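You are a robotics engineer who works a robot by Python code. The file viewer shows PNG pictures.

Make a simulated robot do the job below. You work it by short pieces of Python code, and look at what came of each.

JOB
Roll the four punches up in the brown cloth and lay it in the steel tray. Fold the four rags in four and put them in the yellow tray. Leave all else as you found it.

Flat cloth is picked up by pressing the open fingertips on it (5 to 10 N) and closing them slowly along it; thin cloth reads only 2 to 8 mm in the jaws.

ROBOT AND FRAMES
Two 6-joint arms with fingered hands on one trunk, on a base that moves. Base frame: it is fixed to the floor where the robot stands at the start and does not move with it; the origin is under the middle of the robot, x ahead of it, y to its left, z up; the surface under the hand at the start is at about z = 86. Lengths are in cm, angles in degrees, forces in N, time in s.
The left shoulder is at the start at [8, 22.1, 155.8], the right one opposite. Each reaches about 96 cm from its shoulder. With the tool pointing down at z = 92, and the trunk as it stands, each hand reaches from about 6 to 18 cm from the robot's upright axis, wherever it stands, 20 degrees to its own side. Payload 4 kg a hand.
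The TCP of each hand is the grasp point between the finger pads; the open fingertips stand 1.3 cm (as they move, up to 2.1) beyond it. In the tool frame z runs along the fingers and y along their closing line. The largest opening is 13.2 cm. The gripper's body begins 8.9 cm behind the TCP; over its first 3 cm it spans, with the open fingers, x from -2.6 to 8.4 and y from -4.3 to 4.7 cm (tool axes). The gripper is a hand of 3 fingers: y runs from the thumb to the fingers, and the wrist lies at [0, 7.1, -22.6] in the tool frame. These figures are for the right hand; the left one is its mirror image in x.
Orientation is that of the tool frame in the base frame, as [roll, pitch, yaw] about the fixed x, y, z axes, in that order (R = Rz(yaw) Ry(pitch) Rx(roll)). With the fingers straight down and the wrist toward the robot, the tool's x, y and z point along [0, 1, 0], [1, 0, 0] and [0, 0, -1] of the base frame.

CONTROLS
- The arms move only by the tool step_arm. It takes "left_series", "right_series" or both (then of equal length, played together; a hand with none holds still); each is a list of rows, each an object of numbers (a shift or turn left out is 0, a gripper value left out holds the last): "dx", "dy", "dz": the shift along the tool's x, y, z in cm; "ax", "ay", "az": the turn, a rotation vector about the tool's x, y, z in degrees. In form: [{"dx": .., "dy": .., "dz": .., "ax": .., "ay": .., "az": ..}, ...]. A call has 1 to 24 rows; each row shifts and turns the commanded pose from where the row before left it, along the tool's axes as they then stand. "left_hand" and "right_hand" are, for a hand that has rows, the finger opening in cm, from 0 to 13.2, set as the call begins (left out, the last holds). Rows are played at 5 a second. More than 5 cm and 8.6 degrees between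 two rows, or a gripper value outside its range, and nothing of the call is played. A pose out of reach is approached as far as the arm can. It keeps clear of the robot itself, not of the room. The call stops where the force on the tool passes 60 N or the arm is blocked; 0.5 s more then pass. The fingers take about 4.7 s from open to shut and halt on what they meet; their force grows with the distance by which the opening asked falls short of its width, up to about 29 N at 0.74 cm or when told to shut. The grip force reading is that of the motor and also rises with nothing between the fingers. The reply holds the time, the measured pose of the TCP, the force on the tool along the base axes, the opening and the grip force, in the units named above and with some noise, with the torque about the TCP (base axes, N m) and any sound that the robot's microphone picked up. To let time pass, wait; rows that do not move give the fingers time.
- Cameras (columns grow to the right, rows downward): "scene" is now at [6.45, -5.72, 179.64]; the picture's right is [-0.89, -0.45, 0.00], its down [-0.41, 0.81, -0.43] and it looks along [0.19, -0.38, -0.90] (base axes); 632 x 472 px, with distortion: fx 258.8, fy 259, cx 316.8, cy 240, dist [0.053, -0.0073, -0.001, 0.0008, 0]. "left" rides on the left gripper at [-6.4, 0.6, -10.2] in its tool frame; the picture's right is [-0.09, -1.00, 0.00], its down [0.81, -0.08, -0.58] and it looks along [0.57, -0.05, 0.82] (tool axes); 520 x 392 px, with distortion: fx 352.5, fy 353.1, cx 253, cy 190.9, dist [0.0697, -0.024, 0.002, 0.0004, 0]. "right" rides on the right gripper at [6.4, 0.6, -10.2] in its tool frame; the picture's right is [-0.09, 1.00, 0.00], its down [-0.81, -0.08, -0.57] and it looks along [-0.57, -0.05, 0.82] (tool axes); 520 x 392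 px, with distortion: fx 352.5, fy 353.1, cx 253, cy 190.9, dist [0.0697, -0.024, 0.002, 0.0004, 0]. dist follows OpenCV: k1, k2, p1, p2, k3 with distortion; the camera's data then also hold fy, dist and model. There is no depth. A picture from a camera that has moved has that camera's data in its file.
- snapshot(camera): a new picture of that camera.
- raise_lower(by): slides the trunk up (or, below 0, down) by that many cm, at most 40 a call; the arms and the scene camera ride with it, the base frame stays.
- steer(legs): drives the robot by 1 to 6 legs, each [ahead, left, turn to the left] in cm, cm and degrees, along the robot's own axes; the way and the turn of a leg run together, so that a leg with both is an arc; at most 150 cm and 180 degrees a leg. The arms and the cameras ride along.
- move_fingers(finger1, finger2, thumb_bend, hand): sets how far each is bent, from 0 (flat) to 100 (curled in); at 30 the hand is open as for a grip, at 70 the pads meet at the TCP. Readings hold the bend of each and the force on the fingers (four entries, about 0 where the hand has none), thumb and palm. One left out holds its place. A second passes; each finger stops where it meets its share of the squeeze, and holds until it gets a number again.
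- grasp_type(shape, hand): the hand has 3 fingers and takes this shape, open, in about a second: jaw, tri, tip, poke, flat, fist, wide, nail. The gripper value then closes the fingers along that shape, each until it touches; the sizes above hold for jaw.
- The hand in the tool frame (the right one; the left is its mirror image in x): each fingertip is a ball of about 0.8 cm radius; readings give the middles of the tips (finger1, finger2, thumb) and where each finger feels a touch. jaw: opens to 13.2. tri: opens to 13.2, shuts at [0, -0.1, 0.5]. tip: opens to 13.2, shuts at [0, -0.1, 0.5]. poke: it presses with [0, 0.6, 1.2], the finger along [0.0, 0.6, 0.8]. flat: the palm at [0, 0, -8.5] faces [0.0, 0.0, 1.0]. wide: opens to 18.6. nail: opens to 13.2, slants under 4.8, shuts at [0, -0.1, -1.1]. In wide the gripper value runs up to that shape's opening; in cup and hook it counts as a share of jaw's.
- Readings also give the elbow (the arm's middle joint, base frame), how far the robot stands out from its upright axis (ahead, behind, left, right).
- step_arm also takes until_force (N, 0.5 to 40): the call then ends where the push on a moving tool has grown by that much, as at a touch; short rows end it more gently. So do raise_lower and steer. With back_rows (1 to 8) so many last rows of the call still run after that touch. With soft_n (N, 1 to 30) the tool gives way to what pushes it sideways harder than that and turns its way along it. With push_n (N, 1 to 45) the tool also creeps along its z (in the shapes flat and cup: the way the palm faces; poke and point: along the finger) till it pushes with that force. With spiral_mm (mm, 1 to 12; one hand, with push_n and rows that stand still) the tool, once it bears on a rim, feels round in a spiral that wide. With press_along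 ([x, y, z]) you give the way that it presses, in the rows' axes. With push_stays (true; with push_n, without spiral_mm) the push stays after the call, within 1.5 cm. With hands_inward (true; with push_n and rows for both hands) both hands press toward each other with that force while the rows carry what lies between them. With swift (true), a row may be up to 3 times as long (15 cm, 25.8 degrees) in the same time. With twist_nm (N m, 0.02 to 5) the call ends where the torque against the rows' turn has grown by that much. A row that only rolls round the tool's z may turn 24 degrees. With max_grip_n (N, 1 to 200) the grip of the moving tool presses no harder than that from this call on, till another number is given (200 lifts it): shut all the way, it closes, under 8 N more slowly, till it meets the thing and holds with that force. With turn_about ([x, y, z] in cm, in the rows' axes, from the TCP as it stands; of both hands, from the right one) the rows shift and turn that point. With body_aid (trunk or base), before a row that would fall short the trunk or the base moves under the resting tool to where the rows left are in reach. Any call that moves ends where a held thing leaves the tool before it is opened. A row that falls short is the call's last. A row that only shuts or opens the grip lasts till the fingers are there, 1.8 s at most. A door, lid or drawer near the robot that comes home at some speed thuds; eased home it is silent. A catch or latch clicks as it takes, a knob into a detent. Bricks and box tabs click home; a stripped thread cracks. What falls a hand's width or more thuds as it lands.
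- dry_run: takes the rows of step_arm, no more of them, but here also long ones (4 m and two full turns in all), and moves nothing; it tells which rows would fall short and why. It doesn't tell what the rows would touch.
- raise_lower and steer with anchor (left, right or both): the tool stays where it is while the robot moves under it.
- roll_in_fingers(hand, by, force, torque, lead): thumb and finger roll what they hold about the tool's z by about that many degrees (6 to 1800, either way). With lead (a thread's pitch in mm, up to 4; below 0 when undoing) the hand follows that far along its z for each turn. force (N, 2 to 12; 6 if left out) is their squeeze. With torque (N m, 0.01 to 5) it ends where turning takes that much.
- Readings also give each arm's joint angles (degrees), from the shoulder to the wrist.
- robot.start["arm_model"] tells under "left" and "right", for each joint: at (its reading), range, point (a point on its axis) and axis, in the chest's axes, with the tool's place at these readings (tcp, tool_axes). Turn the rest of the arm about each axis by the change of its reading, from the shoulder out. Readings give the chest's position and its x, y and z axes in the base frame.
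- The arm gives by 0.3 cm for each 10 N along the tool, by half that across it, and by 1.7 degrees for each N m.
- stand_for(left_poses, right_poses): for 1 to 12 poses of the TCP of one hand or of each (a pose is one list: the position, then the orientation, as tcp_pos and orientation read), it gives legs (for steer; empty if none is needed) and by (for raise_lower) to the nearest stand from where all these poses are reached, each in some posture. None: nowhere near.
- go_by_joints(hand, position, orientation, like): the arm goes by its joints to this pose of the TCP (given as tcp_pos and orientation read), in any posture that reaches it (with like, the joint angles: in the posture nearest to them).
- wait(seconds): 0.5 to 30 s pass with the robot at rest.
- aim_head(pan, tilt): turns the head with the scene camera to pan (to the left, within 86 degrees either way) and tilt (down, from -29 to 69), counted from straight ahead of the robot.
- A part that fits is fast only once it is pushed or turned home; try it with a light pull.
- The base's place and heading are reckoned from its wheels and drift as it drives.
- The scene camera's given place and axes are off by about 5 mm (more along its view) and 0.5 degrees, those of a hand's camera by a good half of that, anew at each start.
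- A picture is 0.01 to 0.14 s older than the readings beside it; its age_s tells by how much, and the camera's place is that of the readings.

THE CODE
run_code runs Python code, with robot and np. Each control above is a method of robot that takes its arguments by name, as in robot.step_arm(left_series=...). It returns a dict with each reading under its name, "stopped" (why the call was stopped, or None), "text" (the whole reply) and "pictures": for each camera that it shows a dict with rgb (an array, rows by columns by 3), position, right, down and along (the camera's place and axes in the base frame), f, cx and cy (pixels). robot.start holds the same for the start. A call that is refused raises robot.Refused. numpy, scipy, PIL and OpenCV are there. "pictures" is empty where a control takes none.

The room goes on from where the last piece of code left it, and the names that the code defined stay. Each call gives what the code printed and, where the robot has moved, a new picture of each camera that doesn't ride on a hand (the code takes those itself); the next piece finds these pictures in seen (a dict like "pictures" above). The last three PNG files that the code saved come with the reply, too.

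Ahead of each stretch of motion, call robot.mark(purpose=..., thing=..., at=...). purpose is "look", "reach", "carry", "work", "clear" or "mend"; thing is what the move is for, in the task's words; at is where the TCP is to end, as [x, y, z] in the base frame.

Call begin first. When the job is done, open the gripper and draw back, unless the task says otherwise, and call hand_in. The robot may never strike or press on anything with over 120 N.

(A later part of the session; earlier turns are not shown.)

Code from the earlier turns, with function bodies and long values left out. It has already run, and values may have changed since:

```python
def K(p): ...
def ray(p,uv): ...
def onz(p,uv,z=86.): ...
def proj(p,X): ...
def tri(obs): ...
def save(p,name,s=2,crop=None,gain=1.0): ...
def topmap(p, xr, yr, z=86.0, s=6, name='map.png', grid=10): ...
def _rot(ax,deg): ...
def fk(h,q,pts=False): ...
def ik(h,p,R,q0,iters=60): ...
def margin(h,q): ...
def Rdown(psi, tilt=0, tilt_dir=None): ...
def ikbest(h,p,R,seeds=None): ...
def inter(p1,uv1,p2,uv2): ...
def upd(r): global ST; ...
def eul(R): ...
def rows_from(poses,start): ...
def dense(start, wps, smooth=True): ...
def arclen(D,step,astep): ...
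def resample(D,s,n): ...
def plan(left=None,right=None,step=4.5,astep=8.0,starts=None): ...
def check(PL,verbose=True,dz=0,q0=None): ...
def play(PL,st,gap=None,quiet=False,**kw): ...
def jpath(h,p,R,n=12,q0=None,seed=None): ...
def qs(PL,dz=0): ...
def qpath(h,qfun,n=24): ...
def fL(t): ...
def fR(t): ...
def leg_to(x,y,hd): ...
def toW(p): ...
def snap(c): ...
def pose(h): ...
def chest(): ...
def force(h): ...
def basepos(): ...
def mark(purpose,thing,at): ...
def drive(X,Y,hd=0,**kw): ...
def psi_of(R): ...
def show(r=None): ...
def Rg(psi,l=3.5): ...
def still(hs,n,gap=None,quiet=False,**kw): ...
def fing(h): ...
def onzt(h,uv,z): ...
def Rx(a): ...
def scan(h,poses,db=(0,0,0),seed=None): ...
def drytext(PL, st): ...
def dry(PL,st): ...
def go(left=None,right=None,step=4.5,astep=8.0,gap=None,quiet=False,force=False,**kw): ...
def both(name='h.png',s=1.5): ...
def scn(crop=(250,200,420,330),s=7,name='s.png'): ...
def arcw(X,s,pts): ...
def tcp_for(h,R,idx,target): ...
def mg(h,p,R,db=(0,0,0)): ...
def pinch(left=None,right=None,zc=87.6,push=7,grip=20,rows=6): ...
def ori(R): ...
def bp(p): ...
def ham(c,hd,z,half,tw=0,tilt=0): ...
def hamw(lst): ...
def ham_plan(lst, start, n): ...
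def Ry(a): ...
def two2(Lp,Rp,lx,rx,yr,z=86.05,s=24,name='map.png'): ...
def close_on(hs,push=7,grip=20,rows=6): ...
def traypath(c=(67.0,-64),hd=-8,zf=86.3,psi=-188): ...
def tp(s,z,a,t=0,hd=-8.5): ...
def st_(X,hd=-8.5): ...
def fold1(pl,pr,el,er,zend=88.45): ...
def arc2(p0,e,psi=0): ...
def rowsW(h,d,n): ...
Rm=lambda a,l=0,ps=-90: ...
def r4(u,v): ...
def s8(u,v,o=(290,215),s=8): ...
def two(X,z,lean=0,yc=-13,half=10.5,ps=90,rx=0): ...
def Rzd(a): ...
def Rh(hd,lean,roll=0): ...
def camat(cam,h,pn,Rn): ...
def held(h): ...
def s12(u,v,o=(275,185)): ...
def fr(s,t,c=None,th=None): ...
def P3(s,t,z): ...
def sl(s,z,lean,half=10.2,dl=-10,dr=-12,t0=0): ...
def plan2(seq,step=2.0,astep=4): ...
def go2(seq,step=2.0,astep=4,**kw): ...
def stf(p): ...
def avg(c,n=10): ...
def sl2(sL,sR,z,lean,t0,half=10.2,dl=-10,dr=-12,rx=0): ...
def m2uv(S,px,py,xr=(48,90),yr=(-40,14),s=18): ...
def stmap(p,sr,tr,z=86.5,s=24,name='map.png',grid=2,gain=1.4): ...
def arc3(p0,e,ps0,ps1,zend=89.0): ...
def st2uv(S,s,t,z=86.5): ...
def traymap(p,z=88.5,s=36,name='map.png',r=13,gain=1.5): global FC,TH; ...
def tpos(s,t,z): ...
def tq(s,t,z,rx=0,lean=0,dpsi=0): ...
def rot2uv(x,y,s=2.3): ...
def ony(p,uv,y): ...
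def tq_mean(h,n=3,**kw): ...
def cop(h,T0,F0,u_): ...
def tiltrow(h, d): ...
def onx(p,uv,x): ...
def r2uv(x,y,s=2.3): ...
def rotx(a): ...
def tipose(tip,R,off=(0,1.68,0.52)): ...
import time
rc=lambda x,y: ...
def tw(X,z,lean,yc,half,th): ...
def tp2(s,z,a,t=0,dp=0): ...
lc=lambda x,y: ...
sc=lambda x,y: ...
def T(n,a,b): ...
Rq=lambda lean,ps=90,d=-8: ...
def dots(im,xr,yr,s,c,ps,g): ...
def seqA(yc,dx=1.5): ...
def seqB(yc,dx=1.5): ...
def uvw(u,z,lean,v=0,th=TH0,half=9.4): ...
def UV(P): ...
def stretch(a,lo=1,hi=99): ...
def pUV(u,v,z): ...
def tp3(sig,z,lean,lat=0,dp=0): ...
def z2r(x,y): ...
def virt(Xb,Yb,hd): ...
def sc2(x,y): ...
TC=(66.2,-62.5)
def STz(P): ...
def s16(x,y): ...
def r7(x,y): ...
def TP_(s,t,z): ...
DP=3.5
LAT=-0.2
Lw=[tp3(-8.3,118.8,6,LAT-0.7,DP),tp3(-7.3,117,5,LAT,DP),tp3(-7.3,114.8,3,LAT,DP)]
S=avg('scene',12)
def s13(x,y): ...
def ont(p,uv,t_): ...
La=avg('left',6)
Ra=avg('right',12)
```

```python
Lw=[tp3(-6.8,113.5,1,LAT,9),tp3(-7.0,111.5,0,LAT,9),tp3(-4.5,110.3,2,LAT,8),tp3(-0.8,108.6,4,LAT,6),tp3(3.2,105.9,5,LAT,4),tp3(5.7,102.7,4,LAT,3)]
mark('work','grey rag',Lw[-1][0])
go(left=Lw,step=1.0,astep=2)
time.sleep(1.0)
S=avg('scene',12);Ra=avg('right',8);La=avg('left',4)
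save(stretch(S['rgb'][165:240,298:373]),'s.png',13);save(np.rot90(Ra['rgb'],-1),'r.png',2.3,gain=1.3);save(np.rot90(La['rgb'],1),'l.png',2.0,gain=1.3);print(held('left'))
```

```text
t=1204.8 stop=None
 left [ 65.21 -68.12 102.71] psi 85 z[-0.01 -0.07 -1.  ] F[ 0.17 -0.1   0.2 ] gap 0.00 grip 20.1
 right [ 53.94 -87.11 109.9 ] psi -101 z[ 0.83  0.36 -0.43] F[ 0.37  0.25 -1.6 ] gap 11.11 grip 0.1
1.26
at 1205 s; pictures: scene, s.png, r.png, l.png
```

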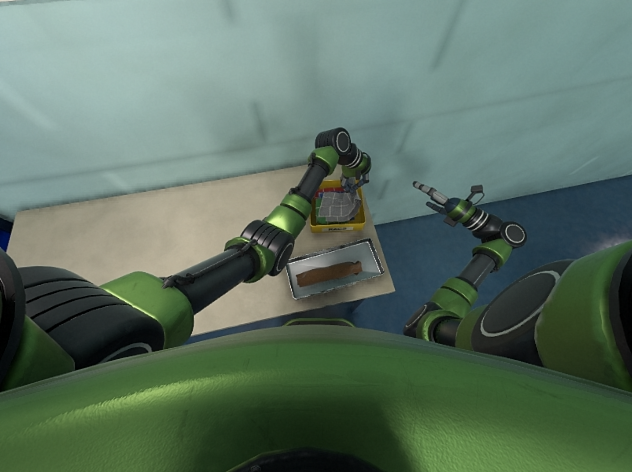

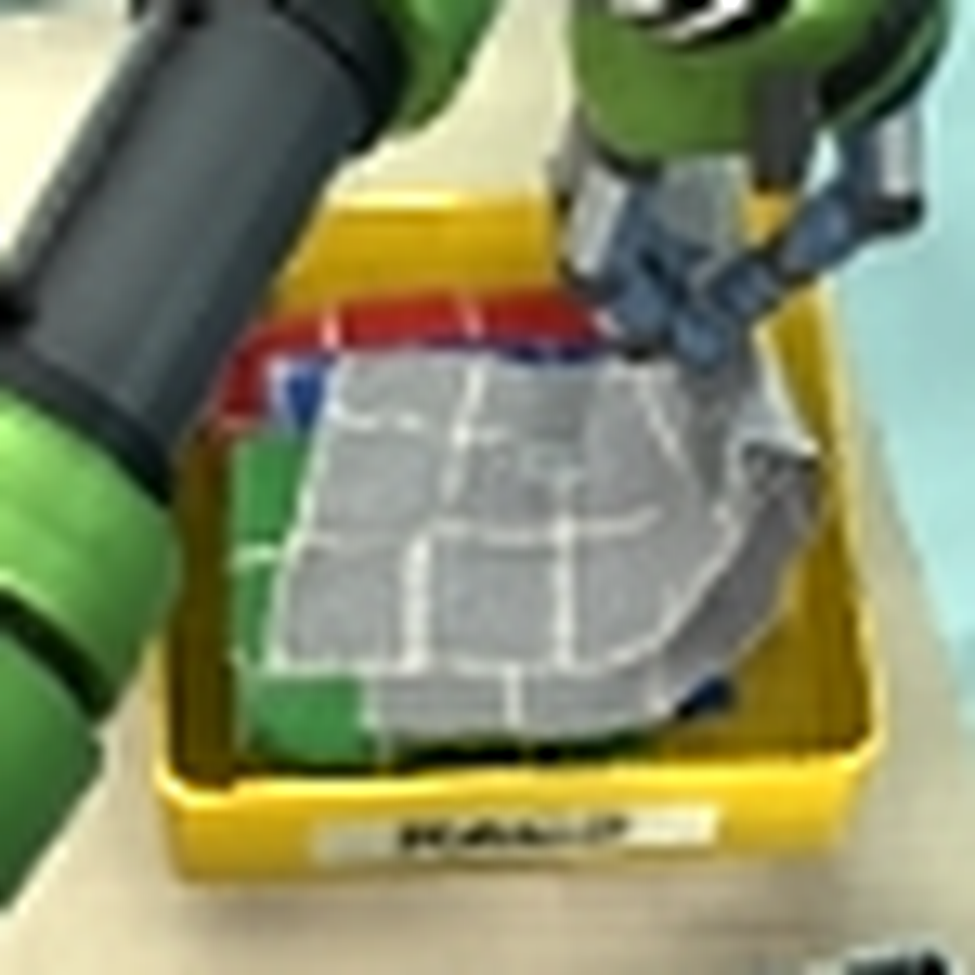

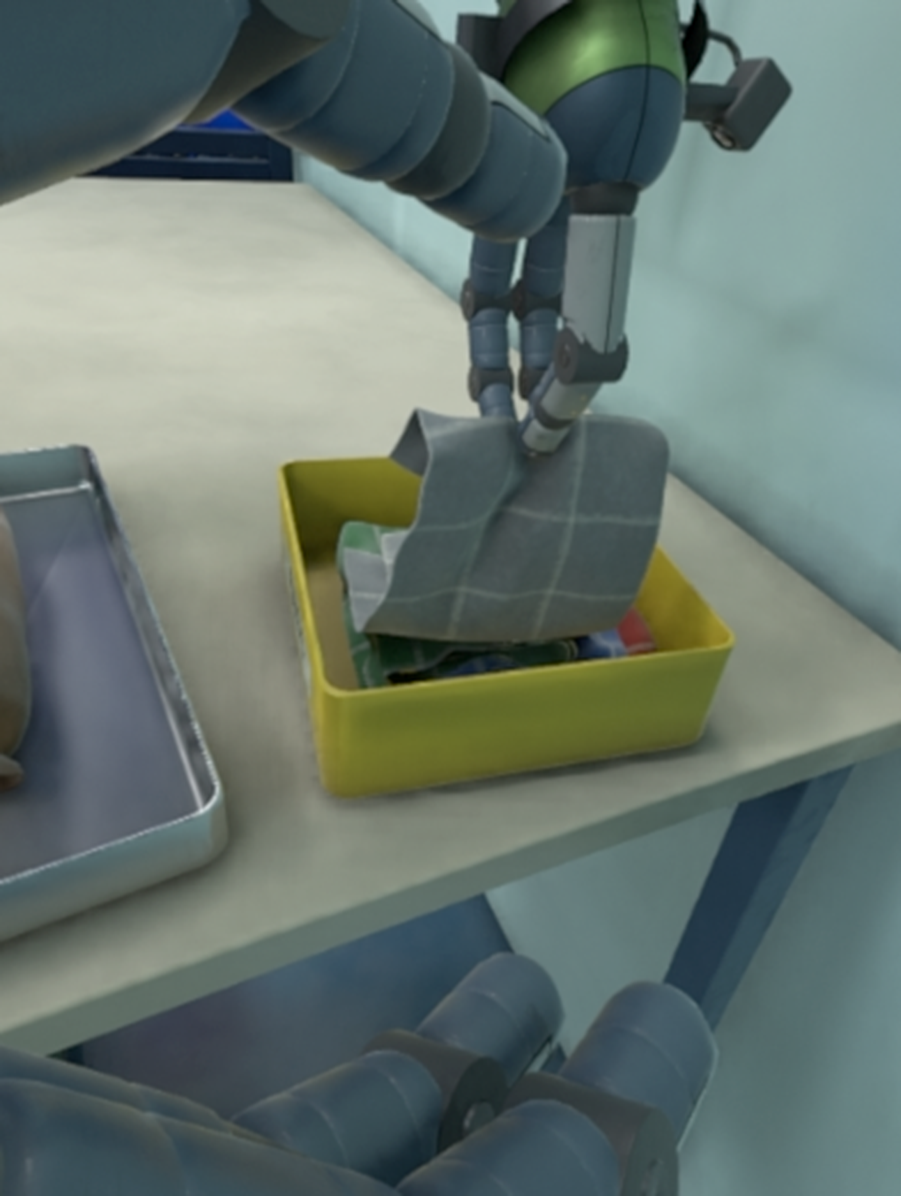

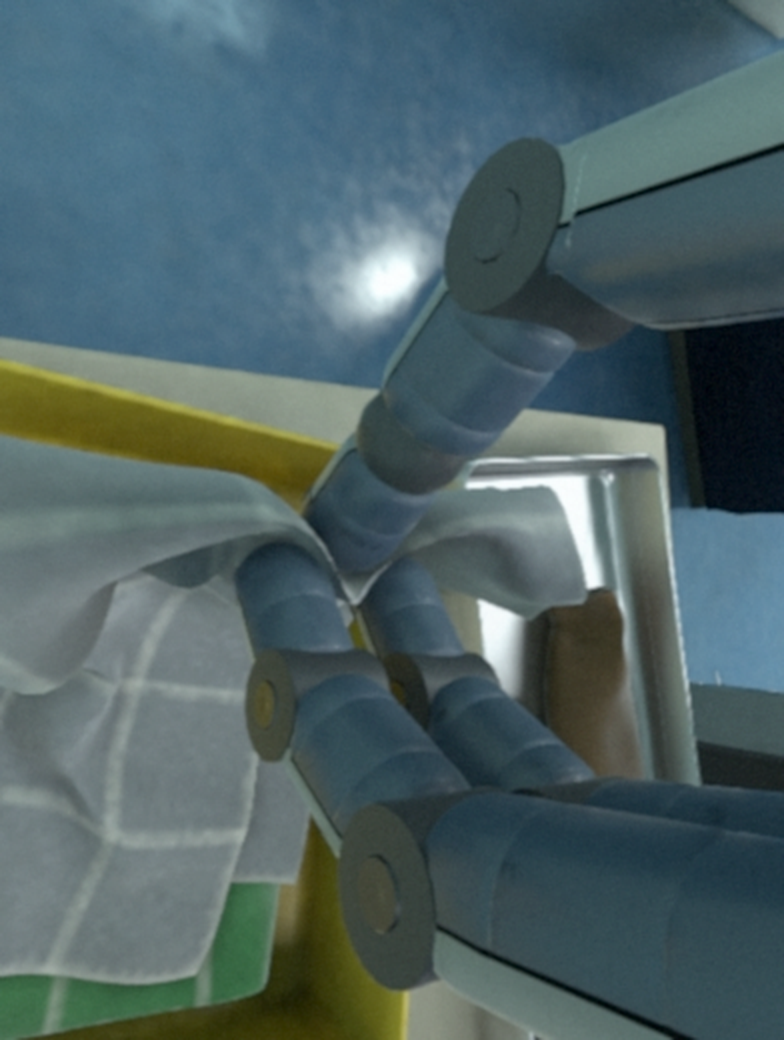

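```python
def s13b(x,y): return (298+x/13-0.5,165+y/13-0.5)
for nm,s_,l_ in (('inner near',(268,668),(197,975)),('outer near',(372,735),(295,882)),('inner l1 hem',(300,540),(48,975)),('inner l1 s1',(422,535),(110,840)),('inner hem s1',(413,668),(243,835)),('inner l1 s2',(565,532),(128,685))):
    X,e=tri([(S,s13b(*s_)),(La,rot2uv(*l_,s=2.0))]);print(nm,STz(X),np.round(e,2),STz(onz(S,s13b(*s_),89.8)),STz(onz(La,rot2uv(*l_,s=2.0),89.8)))
for nm,s_ in (('far corner',(340,355)),('far s1',(478,355)),('far s2',(630,368)),('l2 hem',(322,415))): print(nm,STz(onz(S,s13b(*s_),89.8)))
print(STz(pose('left')[0]))
traymap(S,z=89.8);
```

```text
inner near [-4.49  7.05 89.3 ] [0.18 0.18] [-4.85  6.91 89.8 ] [-4.2   6.98 89.8 ]
outer near [-7.27  4.22 90.25] [0.29 0.29] [-7.18  3.93 89.8 ] [-7.46  4.68 89.8 ]
inner l1 hem [-0.02  6.03 89.21] [0.34 0.34] [-0.56  5.76 89.8 ] [ 0.28  6.09 89.8 ]
inner l1 s1 [-0.78  2.29 90.39] [0.2 0.2] [-0.55  2.07 89.8 ] [-0.89  2.65 89.8 ]
inner hem s1 [-5.14  2.73 90.12] [0.12 0.12] [-5.02  2.59 89.8 ] [-5.26  2.94 89.8 ]
inner l1 s2 [-0.73 -2.08 90.06] [0.15 0.15] [-0.62 -2.26 89.8 ] [-0.77 -1.9  89.8 ]
far corner [ 5.86  4.24 89.8 ]
far s1 [ 5.68 -0.03 89.8 ]
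far s2 [ 5.02 -4.68 89.8 ]
l2 hem [ 3.75  4.89 89.8 ]
[ -0.15  -5.7  102.71]
at 1205 s; pictures: map.png
```

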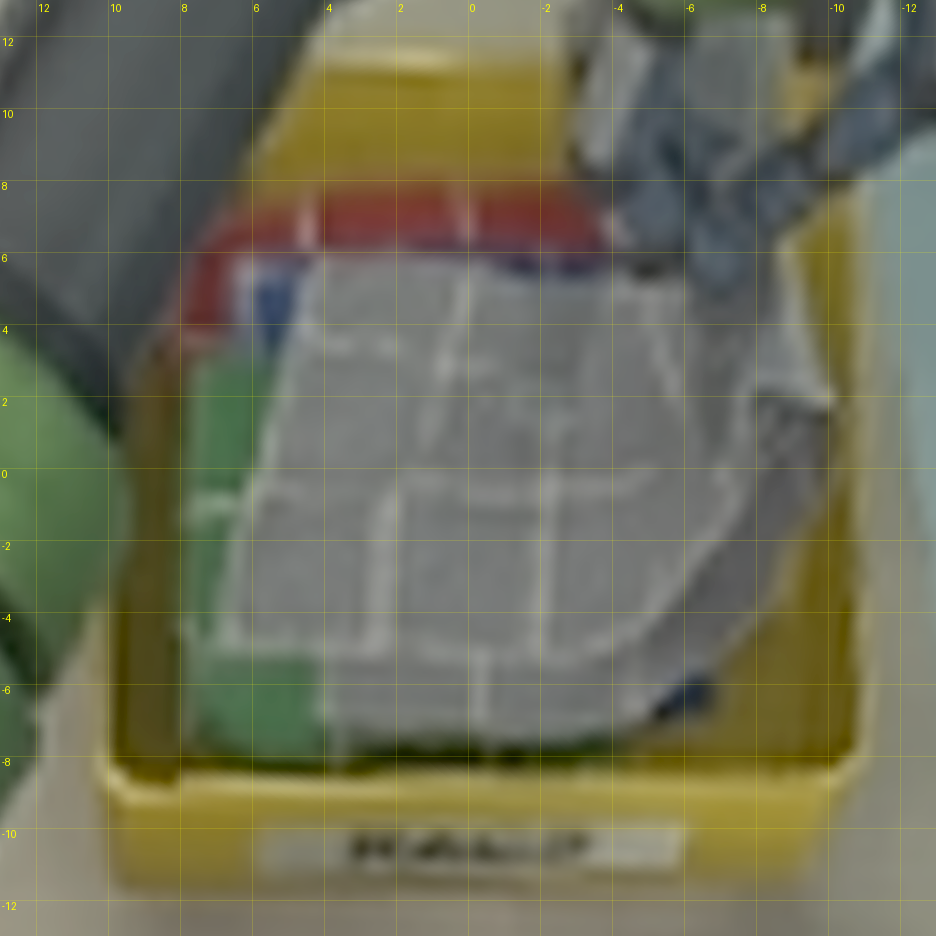

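```python
Lw=[tp3(6.0,100.3,0,LAT,2),tp3(4.0,98.8,-6,LAT,0),tp3(1.5,97.0,-12,LAT,-1.5),tp3(-0.4,95.4,-17,LAT,-2)]
mark('work','grey rag',Lw[-1][0])
go(left=Lw,step=0.9,astep=2.5)
time.sleep(1.0)
S=avg('scene',12);Ra=avg('right',8);La=avg('left',4)
save(stretch(S['rgb'][165:240,298:373]),'s.png',13);save(np.rot90(Ra['rgb'],-1),'r.png',5,crop=(110,150,330,340),gain=1.3);save(np.rot90(La['rgb'],1),'l.png',2.0,gain=1.3);print(held('left'))
```

```text
t=1208.4 stop=None
 left [ 66.11 -62.08  95.37] psi 79 z[ 0.06  0.29 -0.96] F[ 0.31 -1.09 -0.1 ] gap 0.00 grip 19.4
 right [ 53.92 -87.08 109.91] psi -101 z[ 0.83  0.36 -0.43] F[ 0.17 -0.32 -1.3 ] gap 11.11 grip 0.1
1.18
at 1208 s; pictures: scene, s.png, r.png, l.png
```

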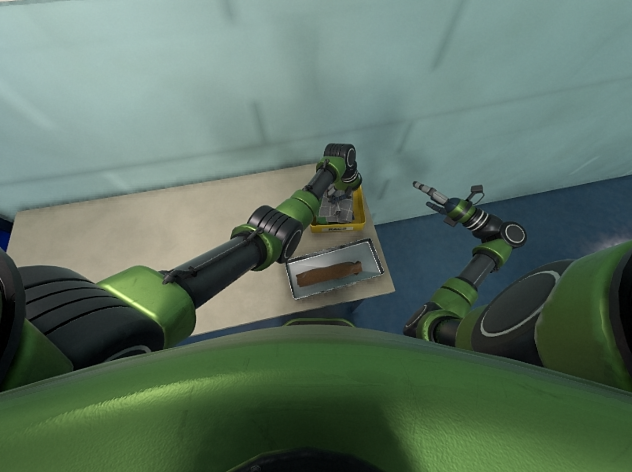

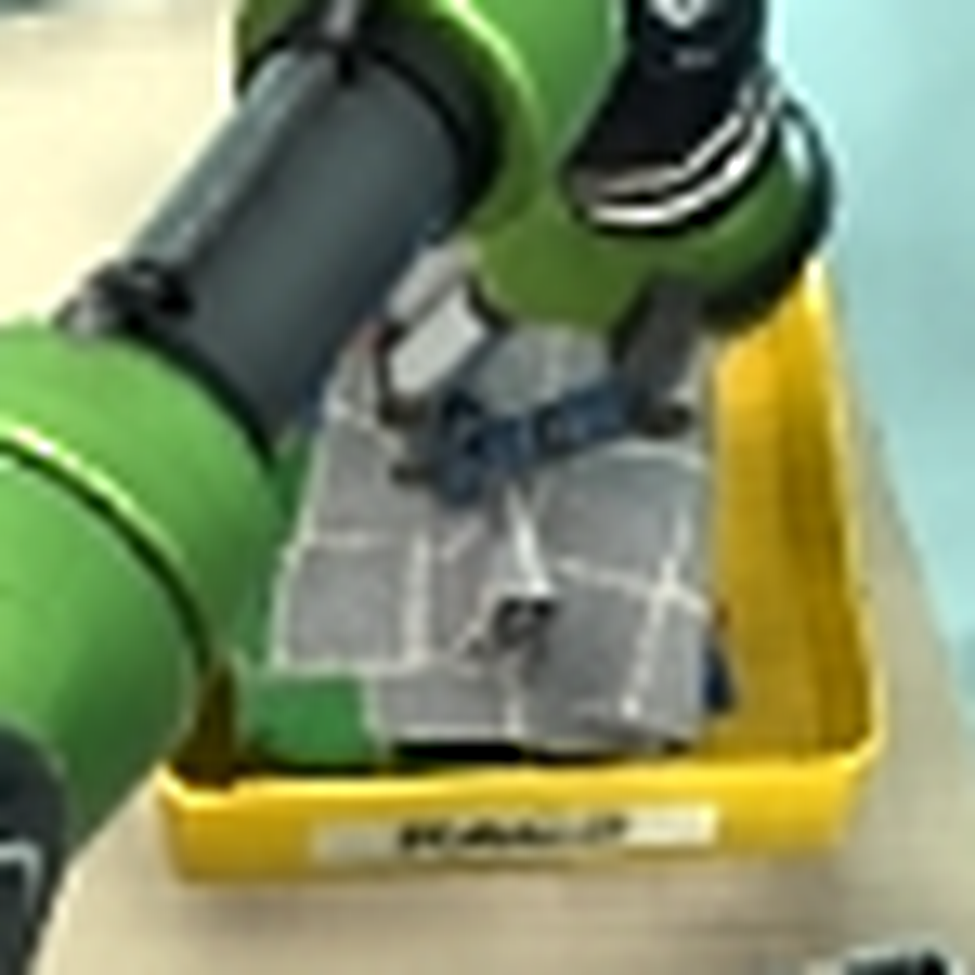

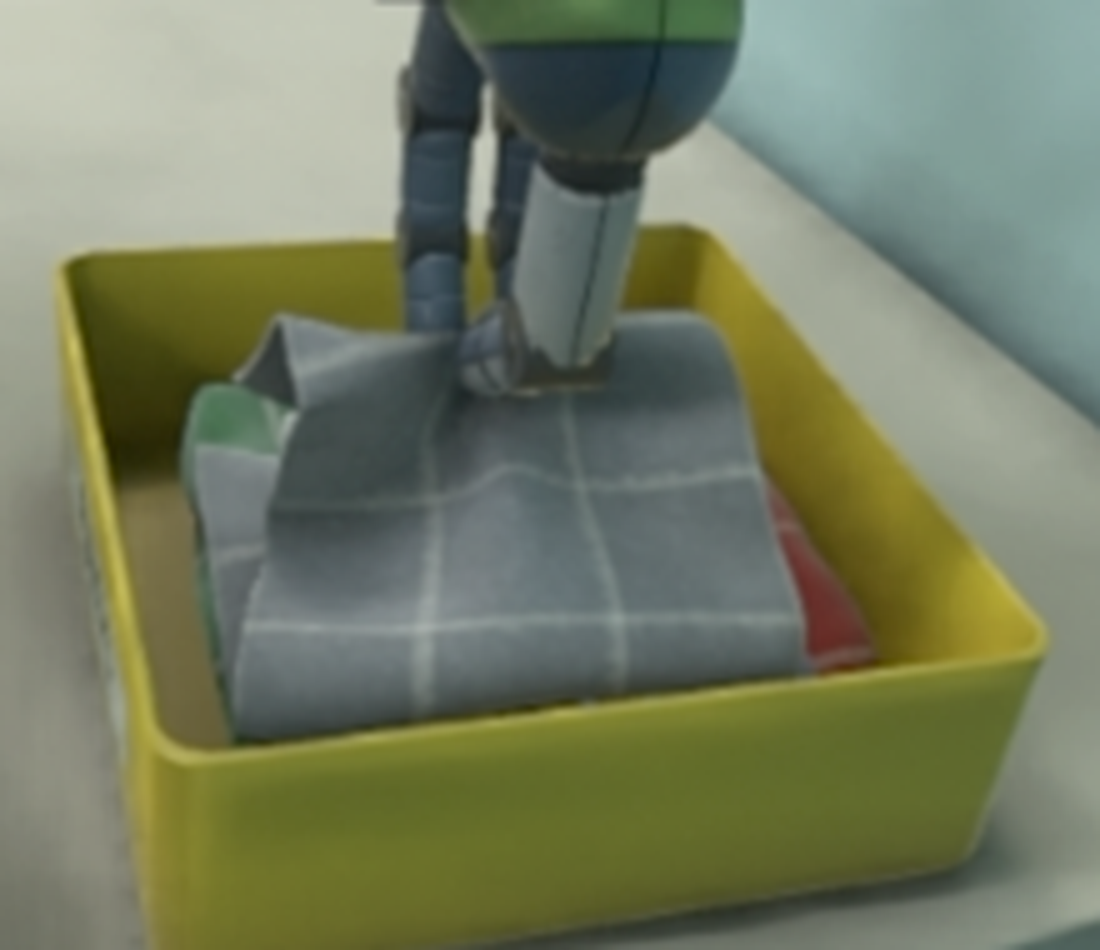

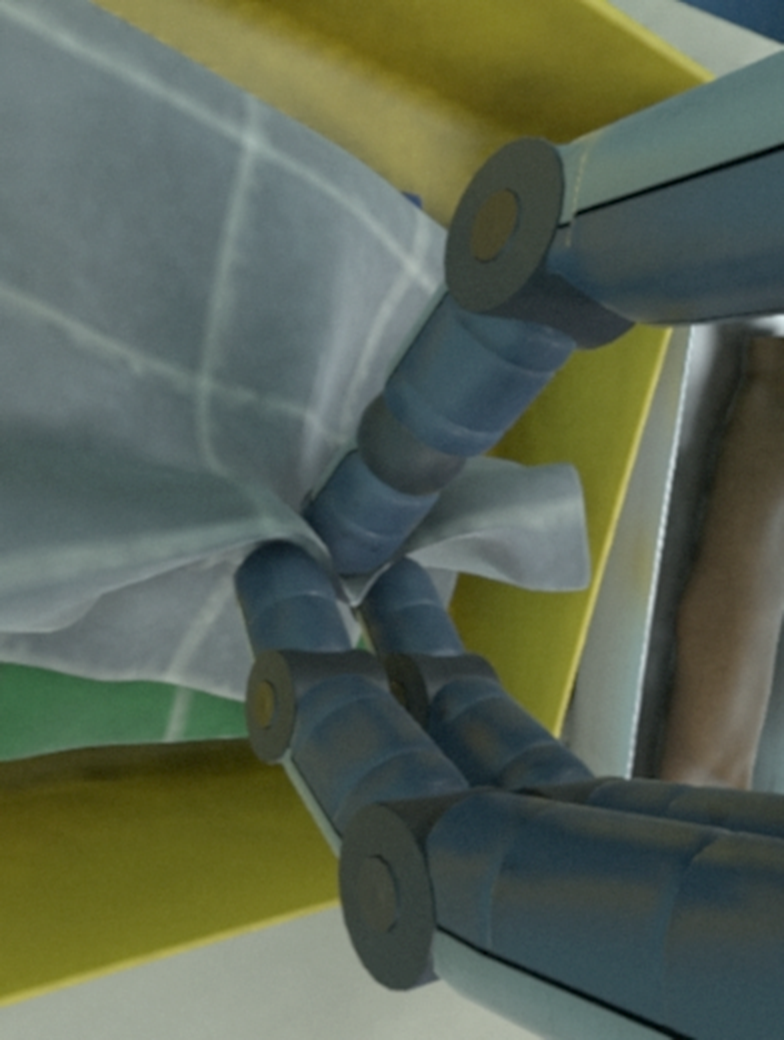

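```python
def r5(x,y): return r2uv((110+x/5-0.5)*2.3,(150+y/5-0.5)*2.3)
for nm,obs in (('c x l1',[(S,s13b(667,583)),(Ra,r5(425,628))]),('c x l2',[(La,rot2uv(252,147,s=2.0)),(Ra,r5(615,622))]),('c x l1 b',[(La,rot2uv(412,267,s=2.0)),(Ra,r5(425,628))]),('c hem',[(S,s13b(628,712)),(Ra,r5(243,627))]),('4 x l2',[(La,rot2uv(205,385,s=2.0)),(Ra,r5(582,483))]),('4 x l1',[(La,rot2uv(352,440,s=2.0)),(Ra,r5(433,500))]),('pleat hem',[(S,s13b(508,598)),(Ra,r5(282,316))]),('corner',[(La,rot2uv(588,590,s=2.0)),(Ra,r5(235,382))])):
    X,e=tri(obs);print(nm,STz(X),np.round(e,2))
print(STz(pose('left')[0]))
```

```text
c x l1 [-2.67 -5.06 90.6 ] [0.23 0.23]
c x l2 [ 1.39 -6.02 91.4 ] [0.41 0.41]
c x l1 b [-2.81 -5.   91.  ] [0.39 0.39]
c hem [-6.64 -3.64 90.  ] [0.18 0.18]
4 x l2 [ 1.93 -1.71 92.33] [0.38 0.38]
4 x l1 [-1.67 -1.09 91.8 ] [0.39 0.39]
pleat hem [-5.48  0.27 95.89] [0.52 0.52]
corner [-6.38  0.9  94.82] [0.75 0.75]
[-0.15  0.4  95.37]
at 1208 s; pictures: none, as the robot has not moved
```

```python
Lw=[tp3(2.2,98.0,-10,LAT,2),tp3(5.0,99.4,-2,LAT,7),tp3(5.3,98.0,-2,LAT,8),tp3(3.4,96.4,-9,LAT,8),tp3(1.5,95.2,-15,LAT,7),tp3(0.4,94.7,-18,LAT,6)]
mark('mend','grey rag',Lw[-1][0])
go(left=Lw,step=0.9,astep=2.5)
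time.sleep(1.0)
S=avg('scene',12);Ra=avg('right',8);La=avg('left',4)
save(stretch(S['rgb'][165:240,298:373]),'s.png',13);save(np.rot90(Ra['rgb'],-1),'r.png',5,crop=(110,150,330,340),gain=1.3);save(np.rot90(La['rgb'],1),'l.png',2.0,gain=1.3);print(held('left'))
```

```text
t=1212.3 stop=None
 left [ 65.95 -62.96  94.71] psi 88 z[ 0.02  0.3  -0.95] F[ 1.16 -1.21 -1.2 ] gap 0.00 grip 20.0
 right [ 53.94 -87.1  109.9 ] psi -101 z[ 0.83  0.37 -0.43] F[-0.15 -0.26 -1.7 ] gap 11.11 grip 0.0
1.18
at 1212 s; pictures: scene, s.png, r.png, l.png
```

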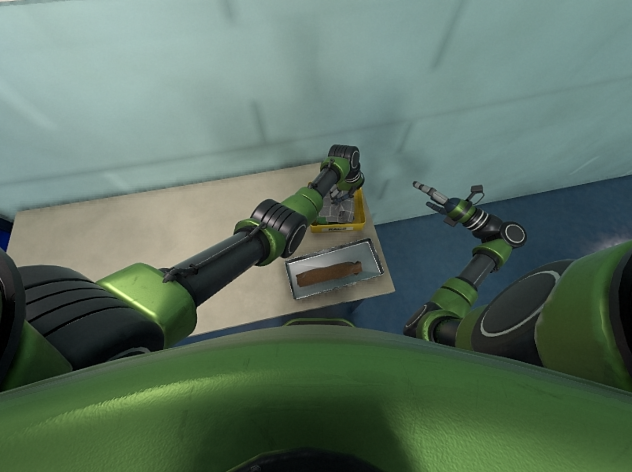

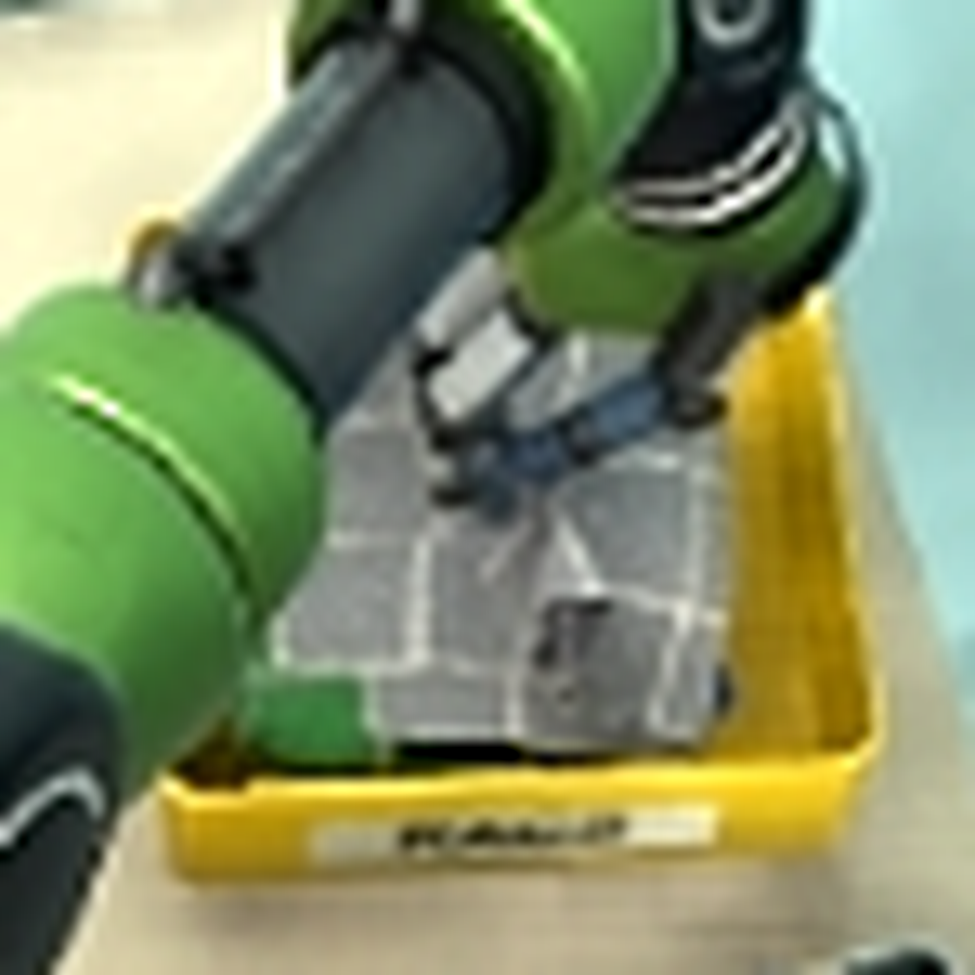

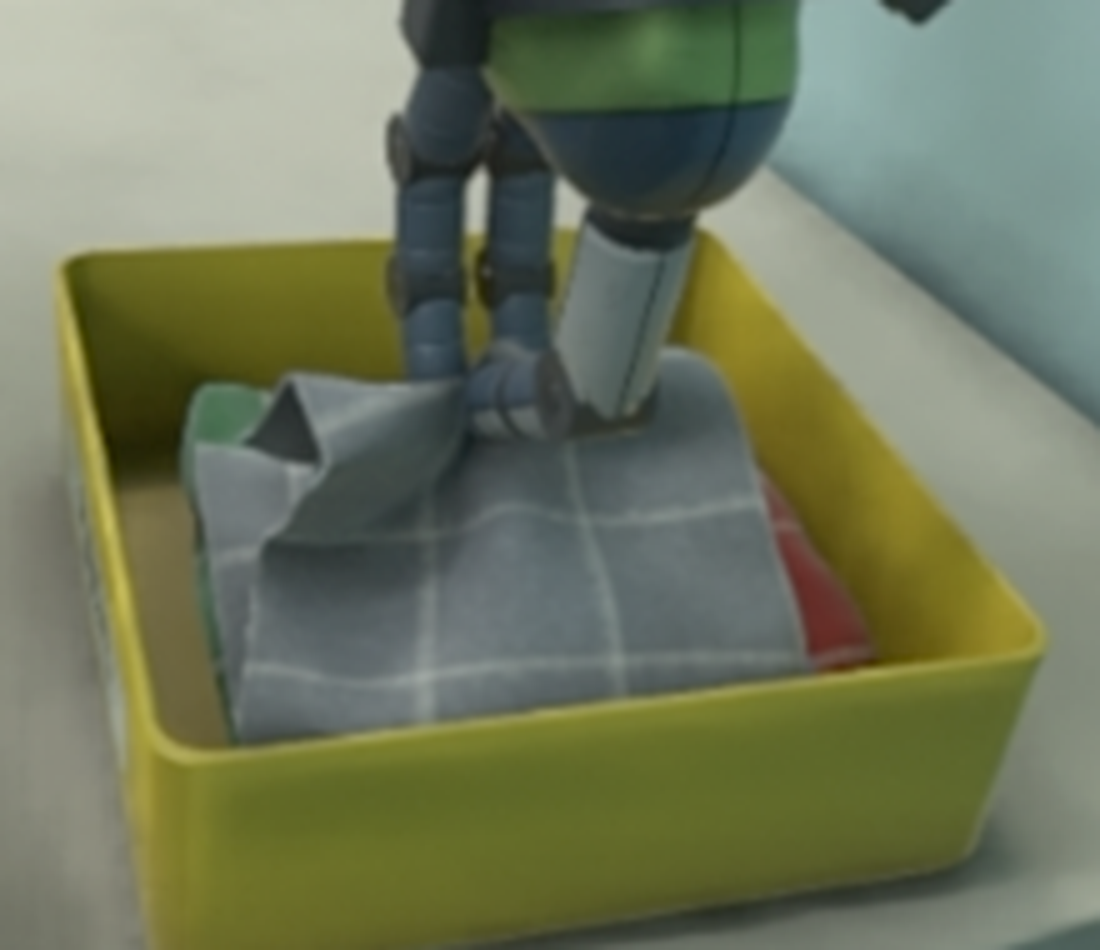

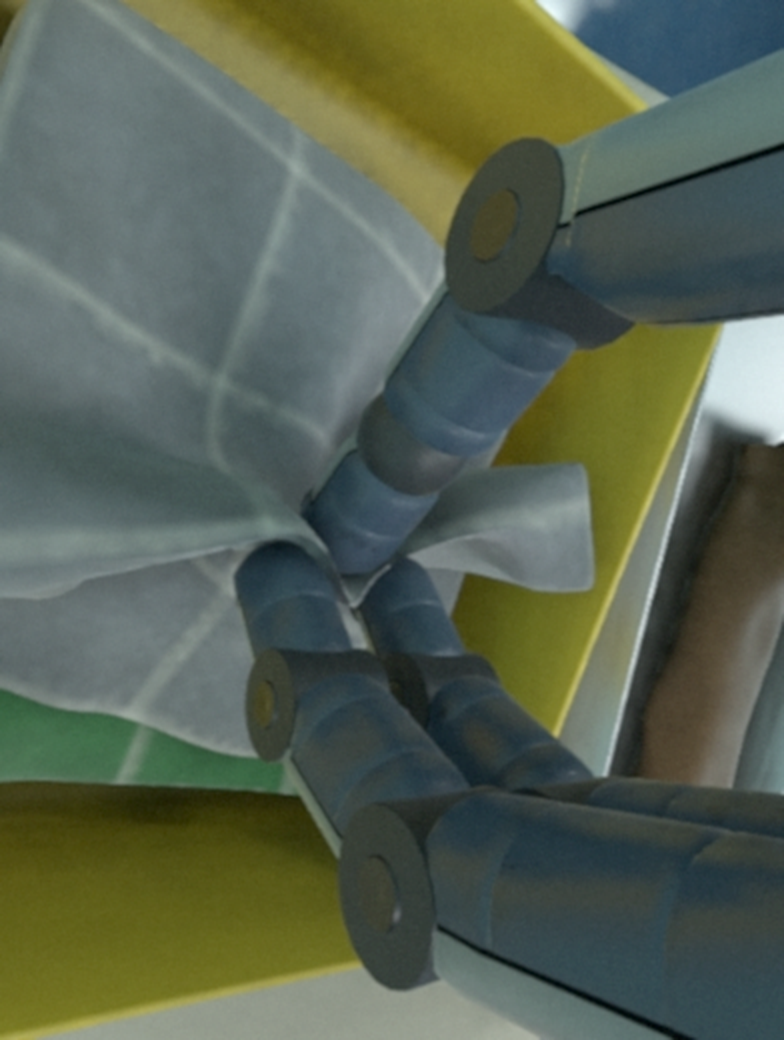

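```python
Lw=[tp3(-1.3,94.3,-20,LAT,-1)]
mark('work','grey rag',Lw[-1][0])
go(left=Lw,step=0.7,astep=2.5)
time.sleep(0.8)
S=avg('scene',12);Ra=avg('right',8);La=avg('left',4)
save(stretch(S['rgb'][165:240,298:373]),'s.png',13);save(np.rot90(Ra['rgb'],-1),'r.png',5,crop=(110,150,330,340),gain=1.3);save(np.rot90(La['rgb'],1),'l.png',2.0,gain=1.3);print(held('left'))
```

```text
t=1214.3 stop=None
 left [ 66.16 -61.14  94.26] psi 80 z[ 0.06  0.34 -0.94] F[ 0.48 -0.38 -0.1 ] gap 0.00 grip 19.8
 right [ 53.93 -87.09 109.91] psi -101 z[ 0.83  0.36 -0.43] F[ 0.01  0.22 -1.9 ] gap 11.11 grip 0.1
1.18
at 1214 s; pictures: scene, s.png, r.png, l.png
```

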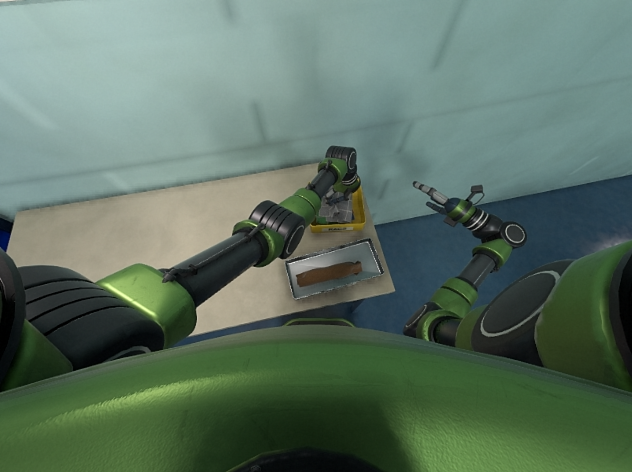

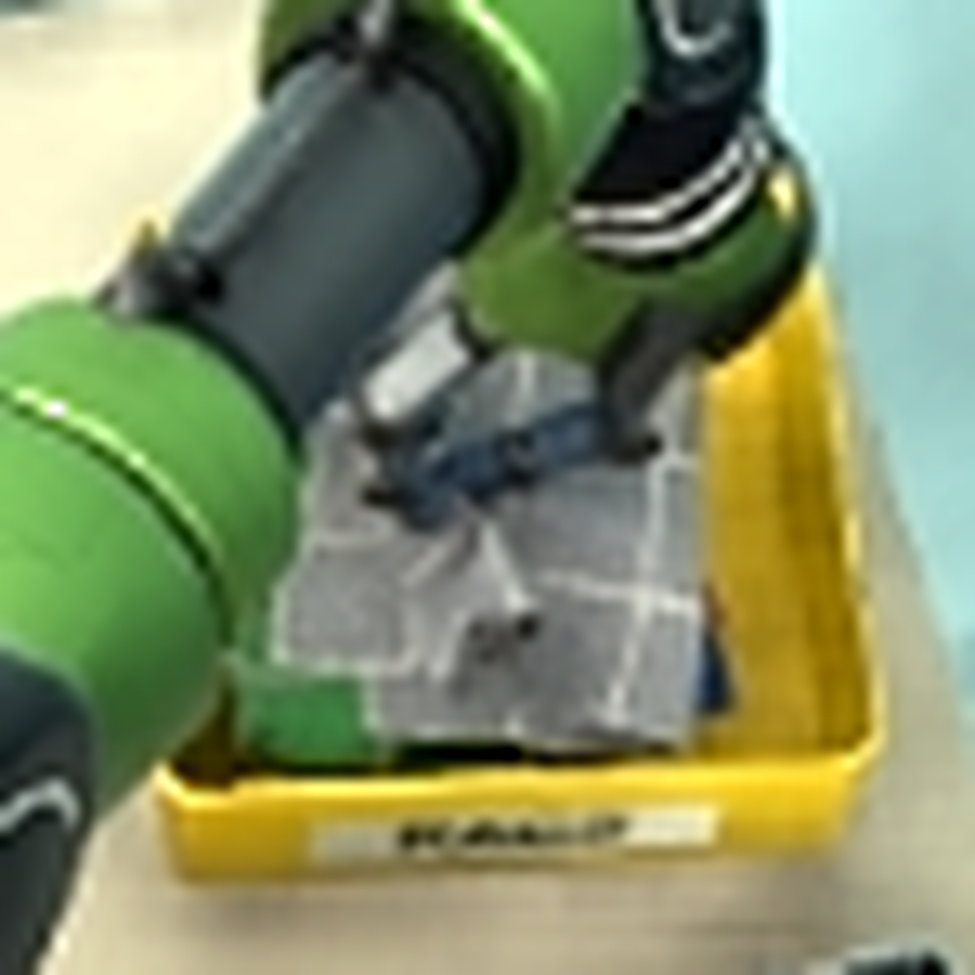

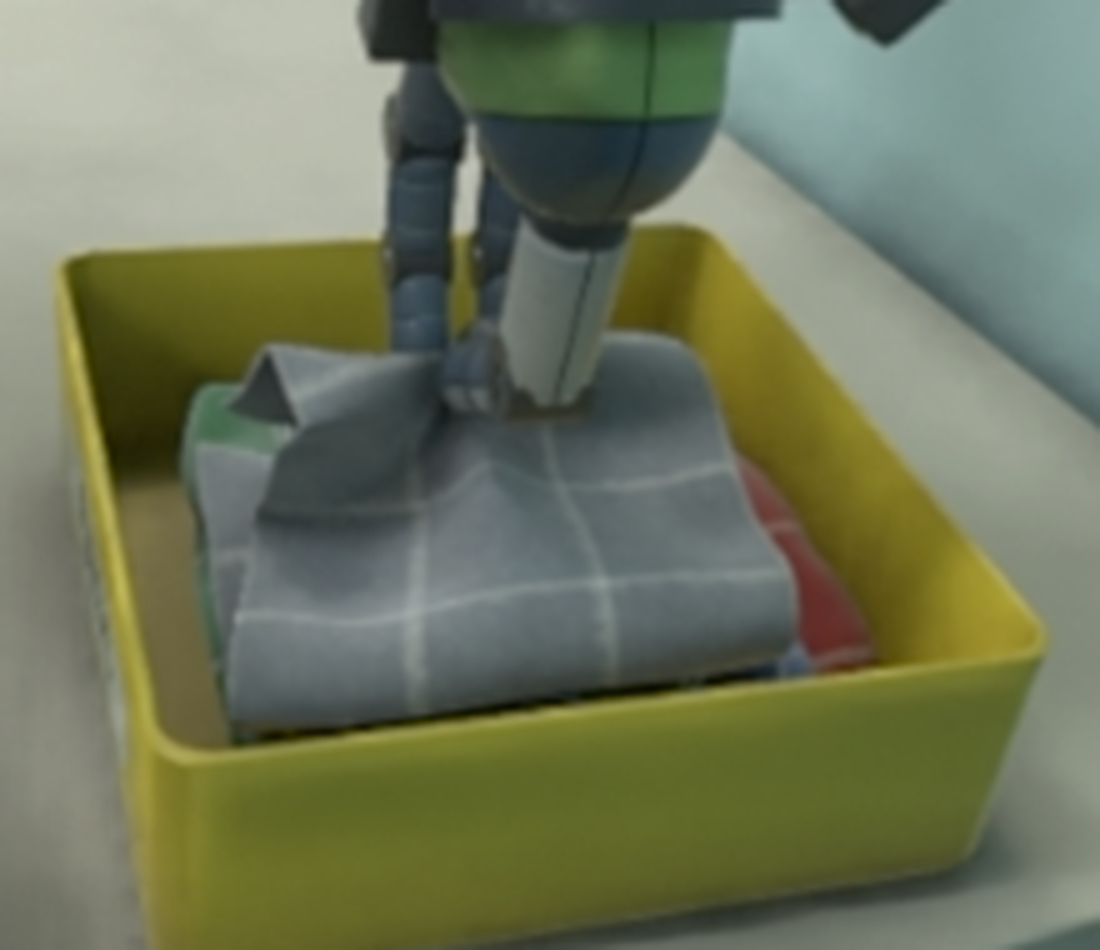

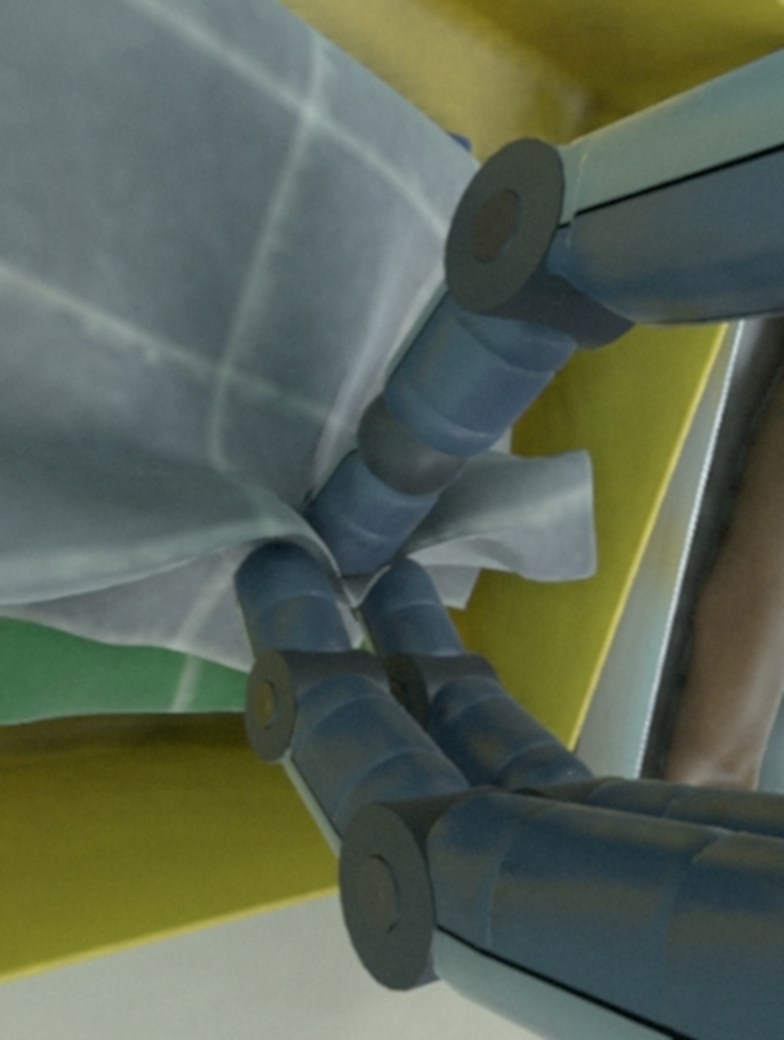

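```python
Lw=[tp3(0.15,94.3,-23,LAT,0)]
mark('work','grey rag',Lw[-1][0])
go(left=Lw,step=0.6,astep=2.5)
time.sleep(0.8)
S=avg('scene',12);Ra=avg('right',8);La=avg('left',4)
save(stretch(S['rgb'][165:240,298:373]),'s.png',13);save(np.rot90(Ra['rgb'],-1),'r.png',5,crop=(110,150,330,340),gain=1.3);save(np.rot90(La['rgb'],1),'l.png',2.0,gain=1.3);print(held('left'))
```

```text
t=1216.1 stop=None
 left [ 66.05 -62.65  94.35] psi 81 z[ 0.05  0.38 -0.92] F[ 0.43 -0.47 -0.8 ] gap 0.00 grip 19.8
 right [ 53.94 -87.1  109.91] psi -101 z[ 0.83  0.36 -0.43] F[ 0.35 -0.19 -1.8 ] gap 11.11 grip 0.1
1.18
at 1216 s; pictures: scene, s.png, r.png, l.png
```

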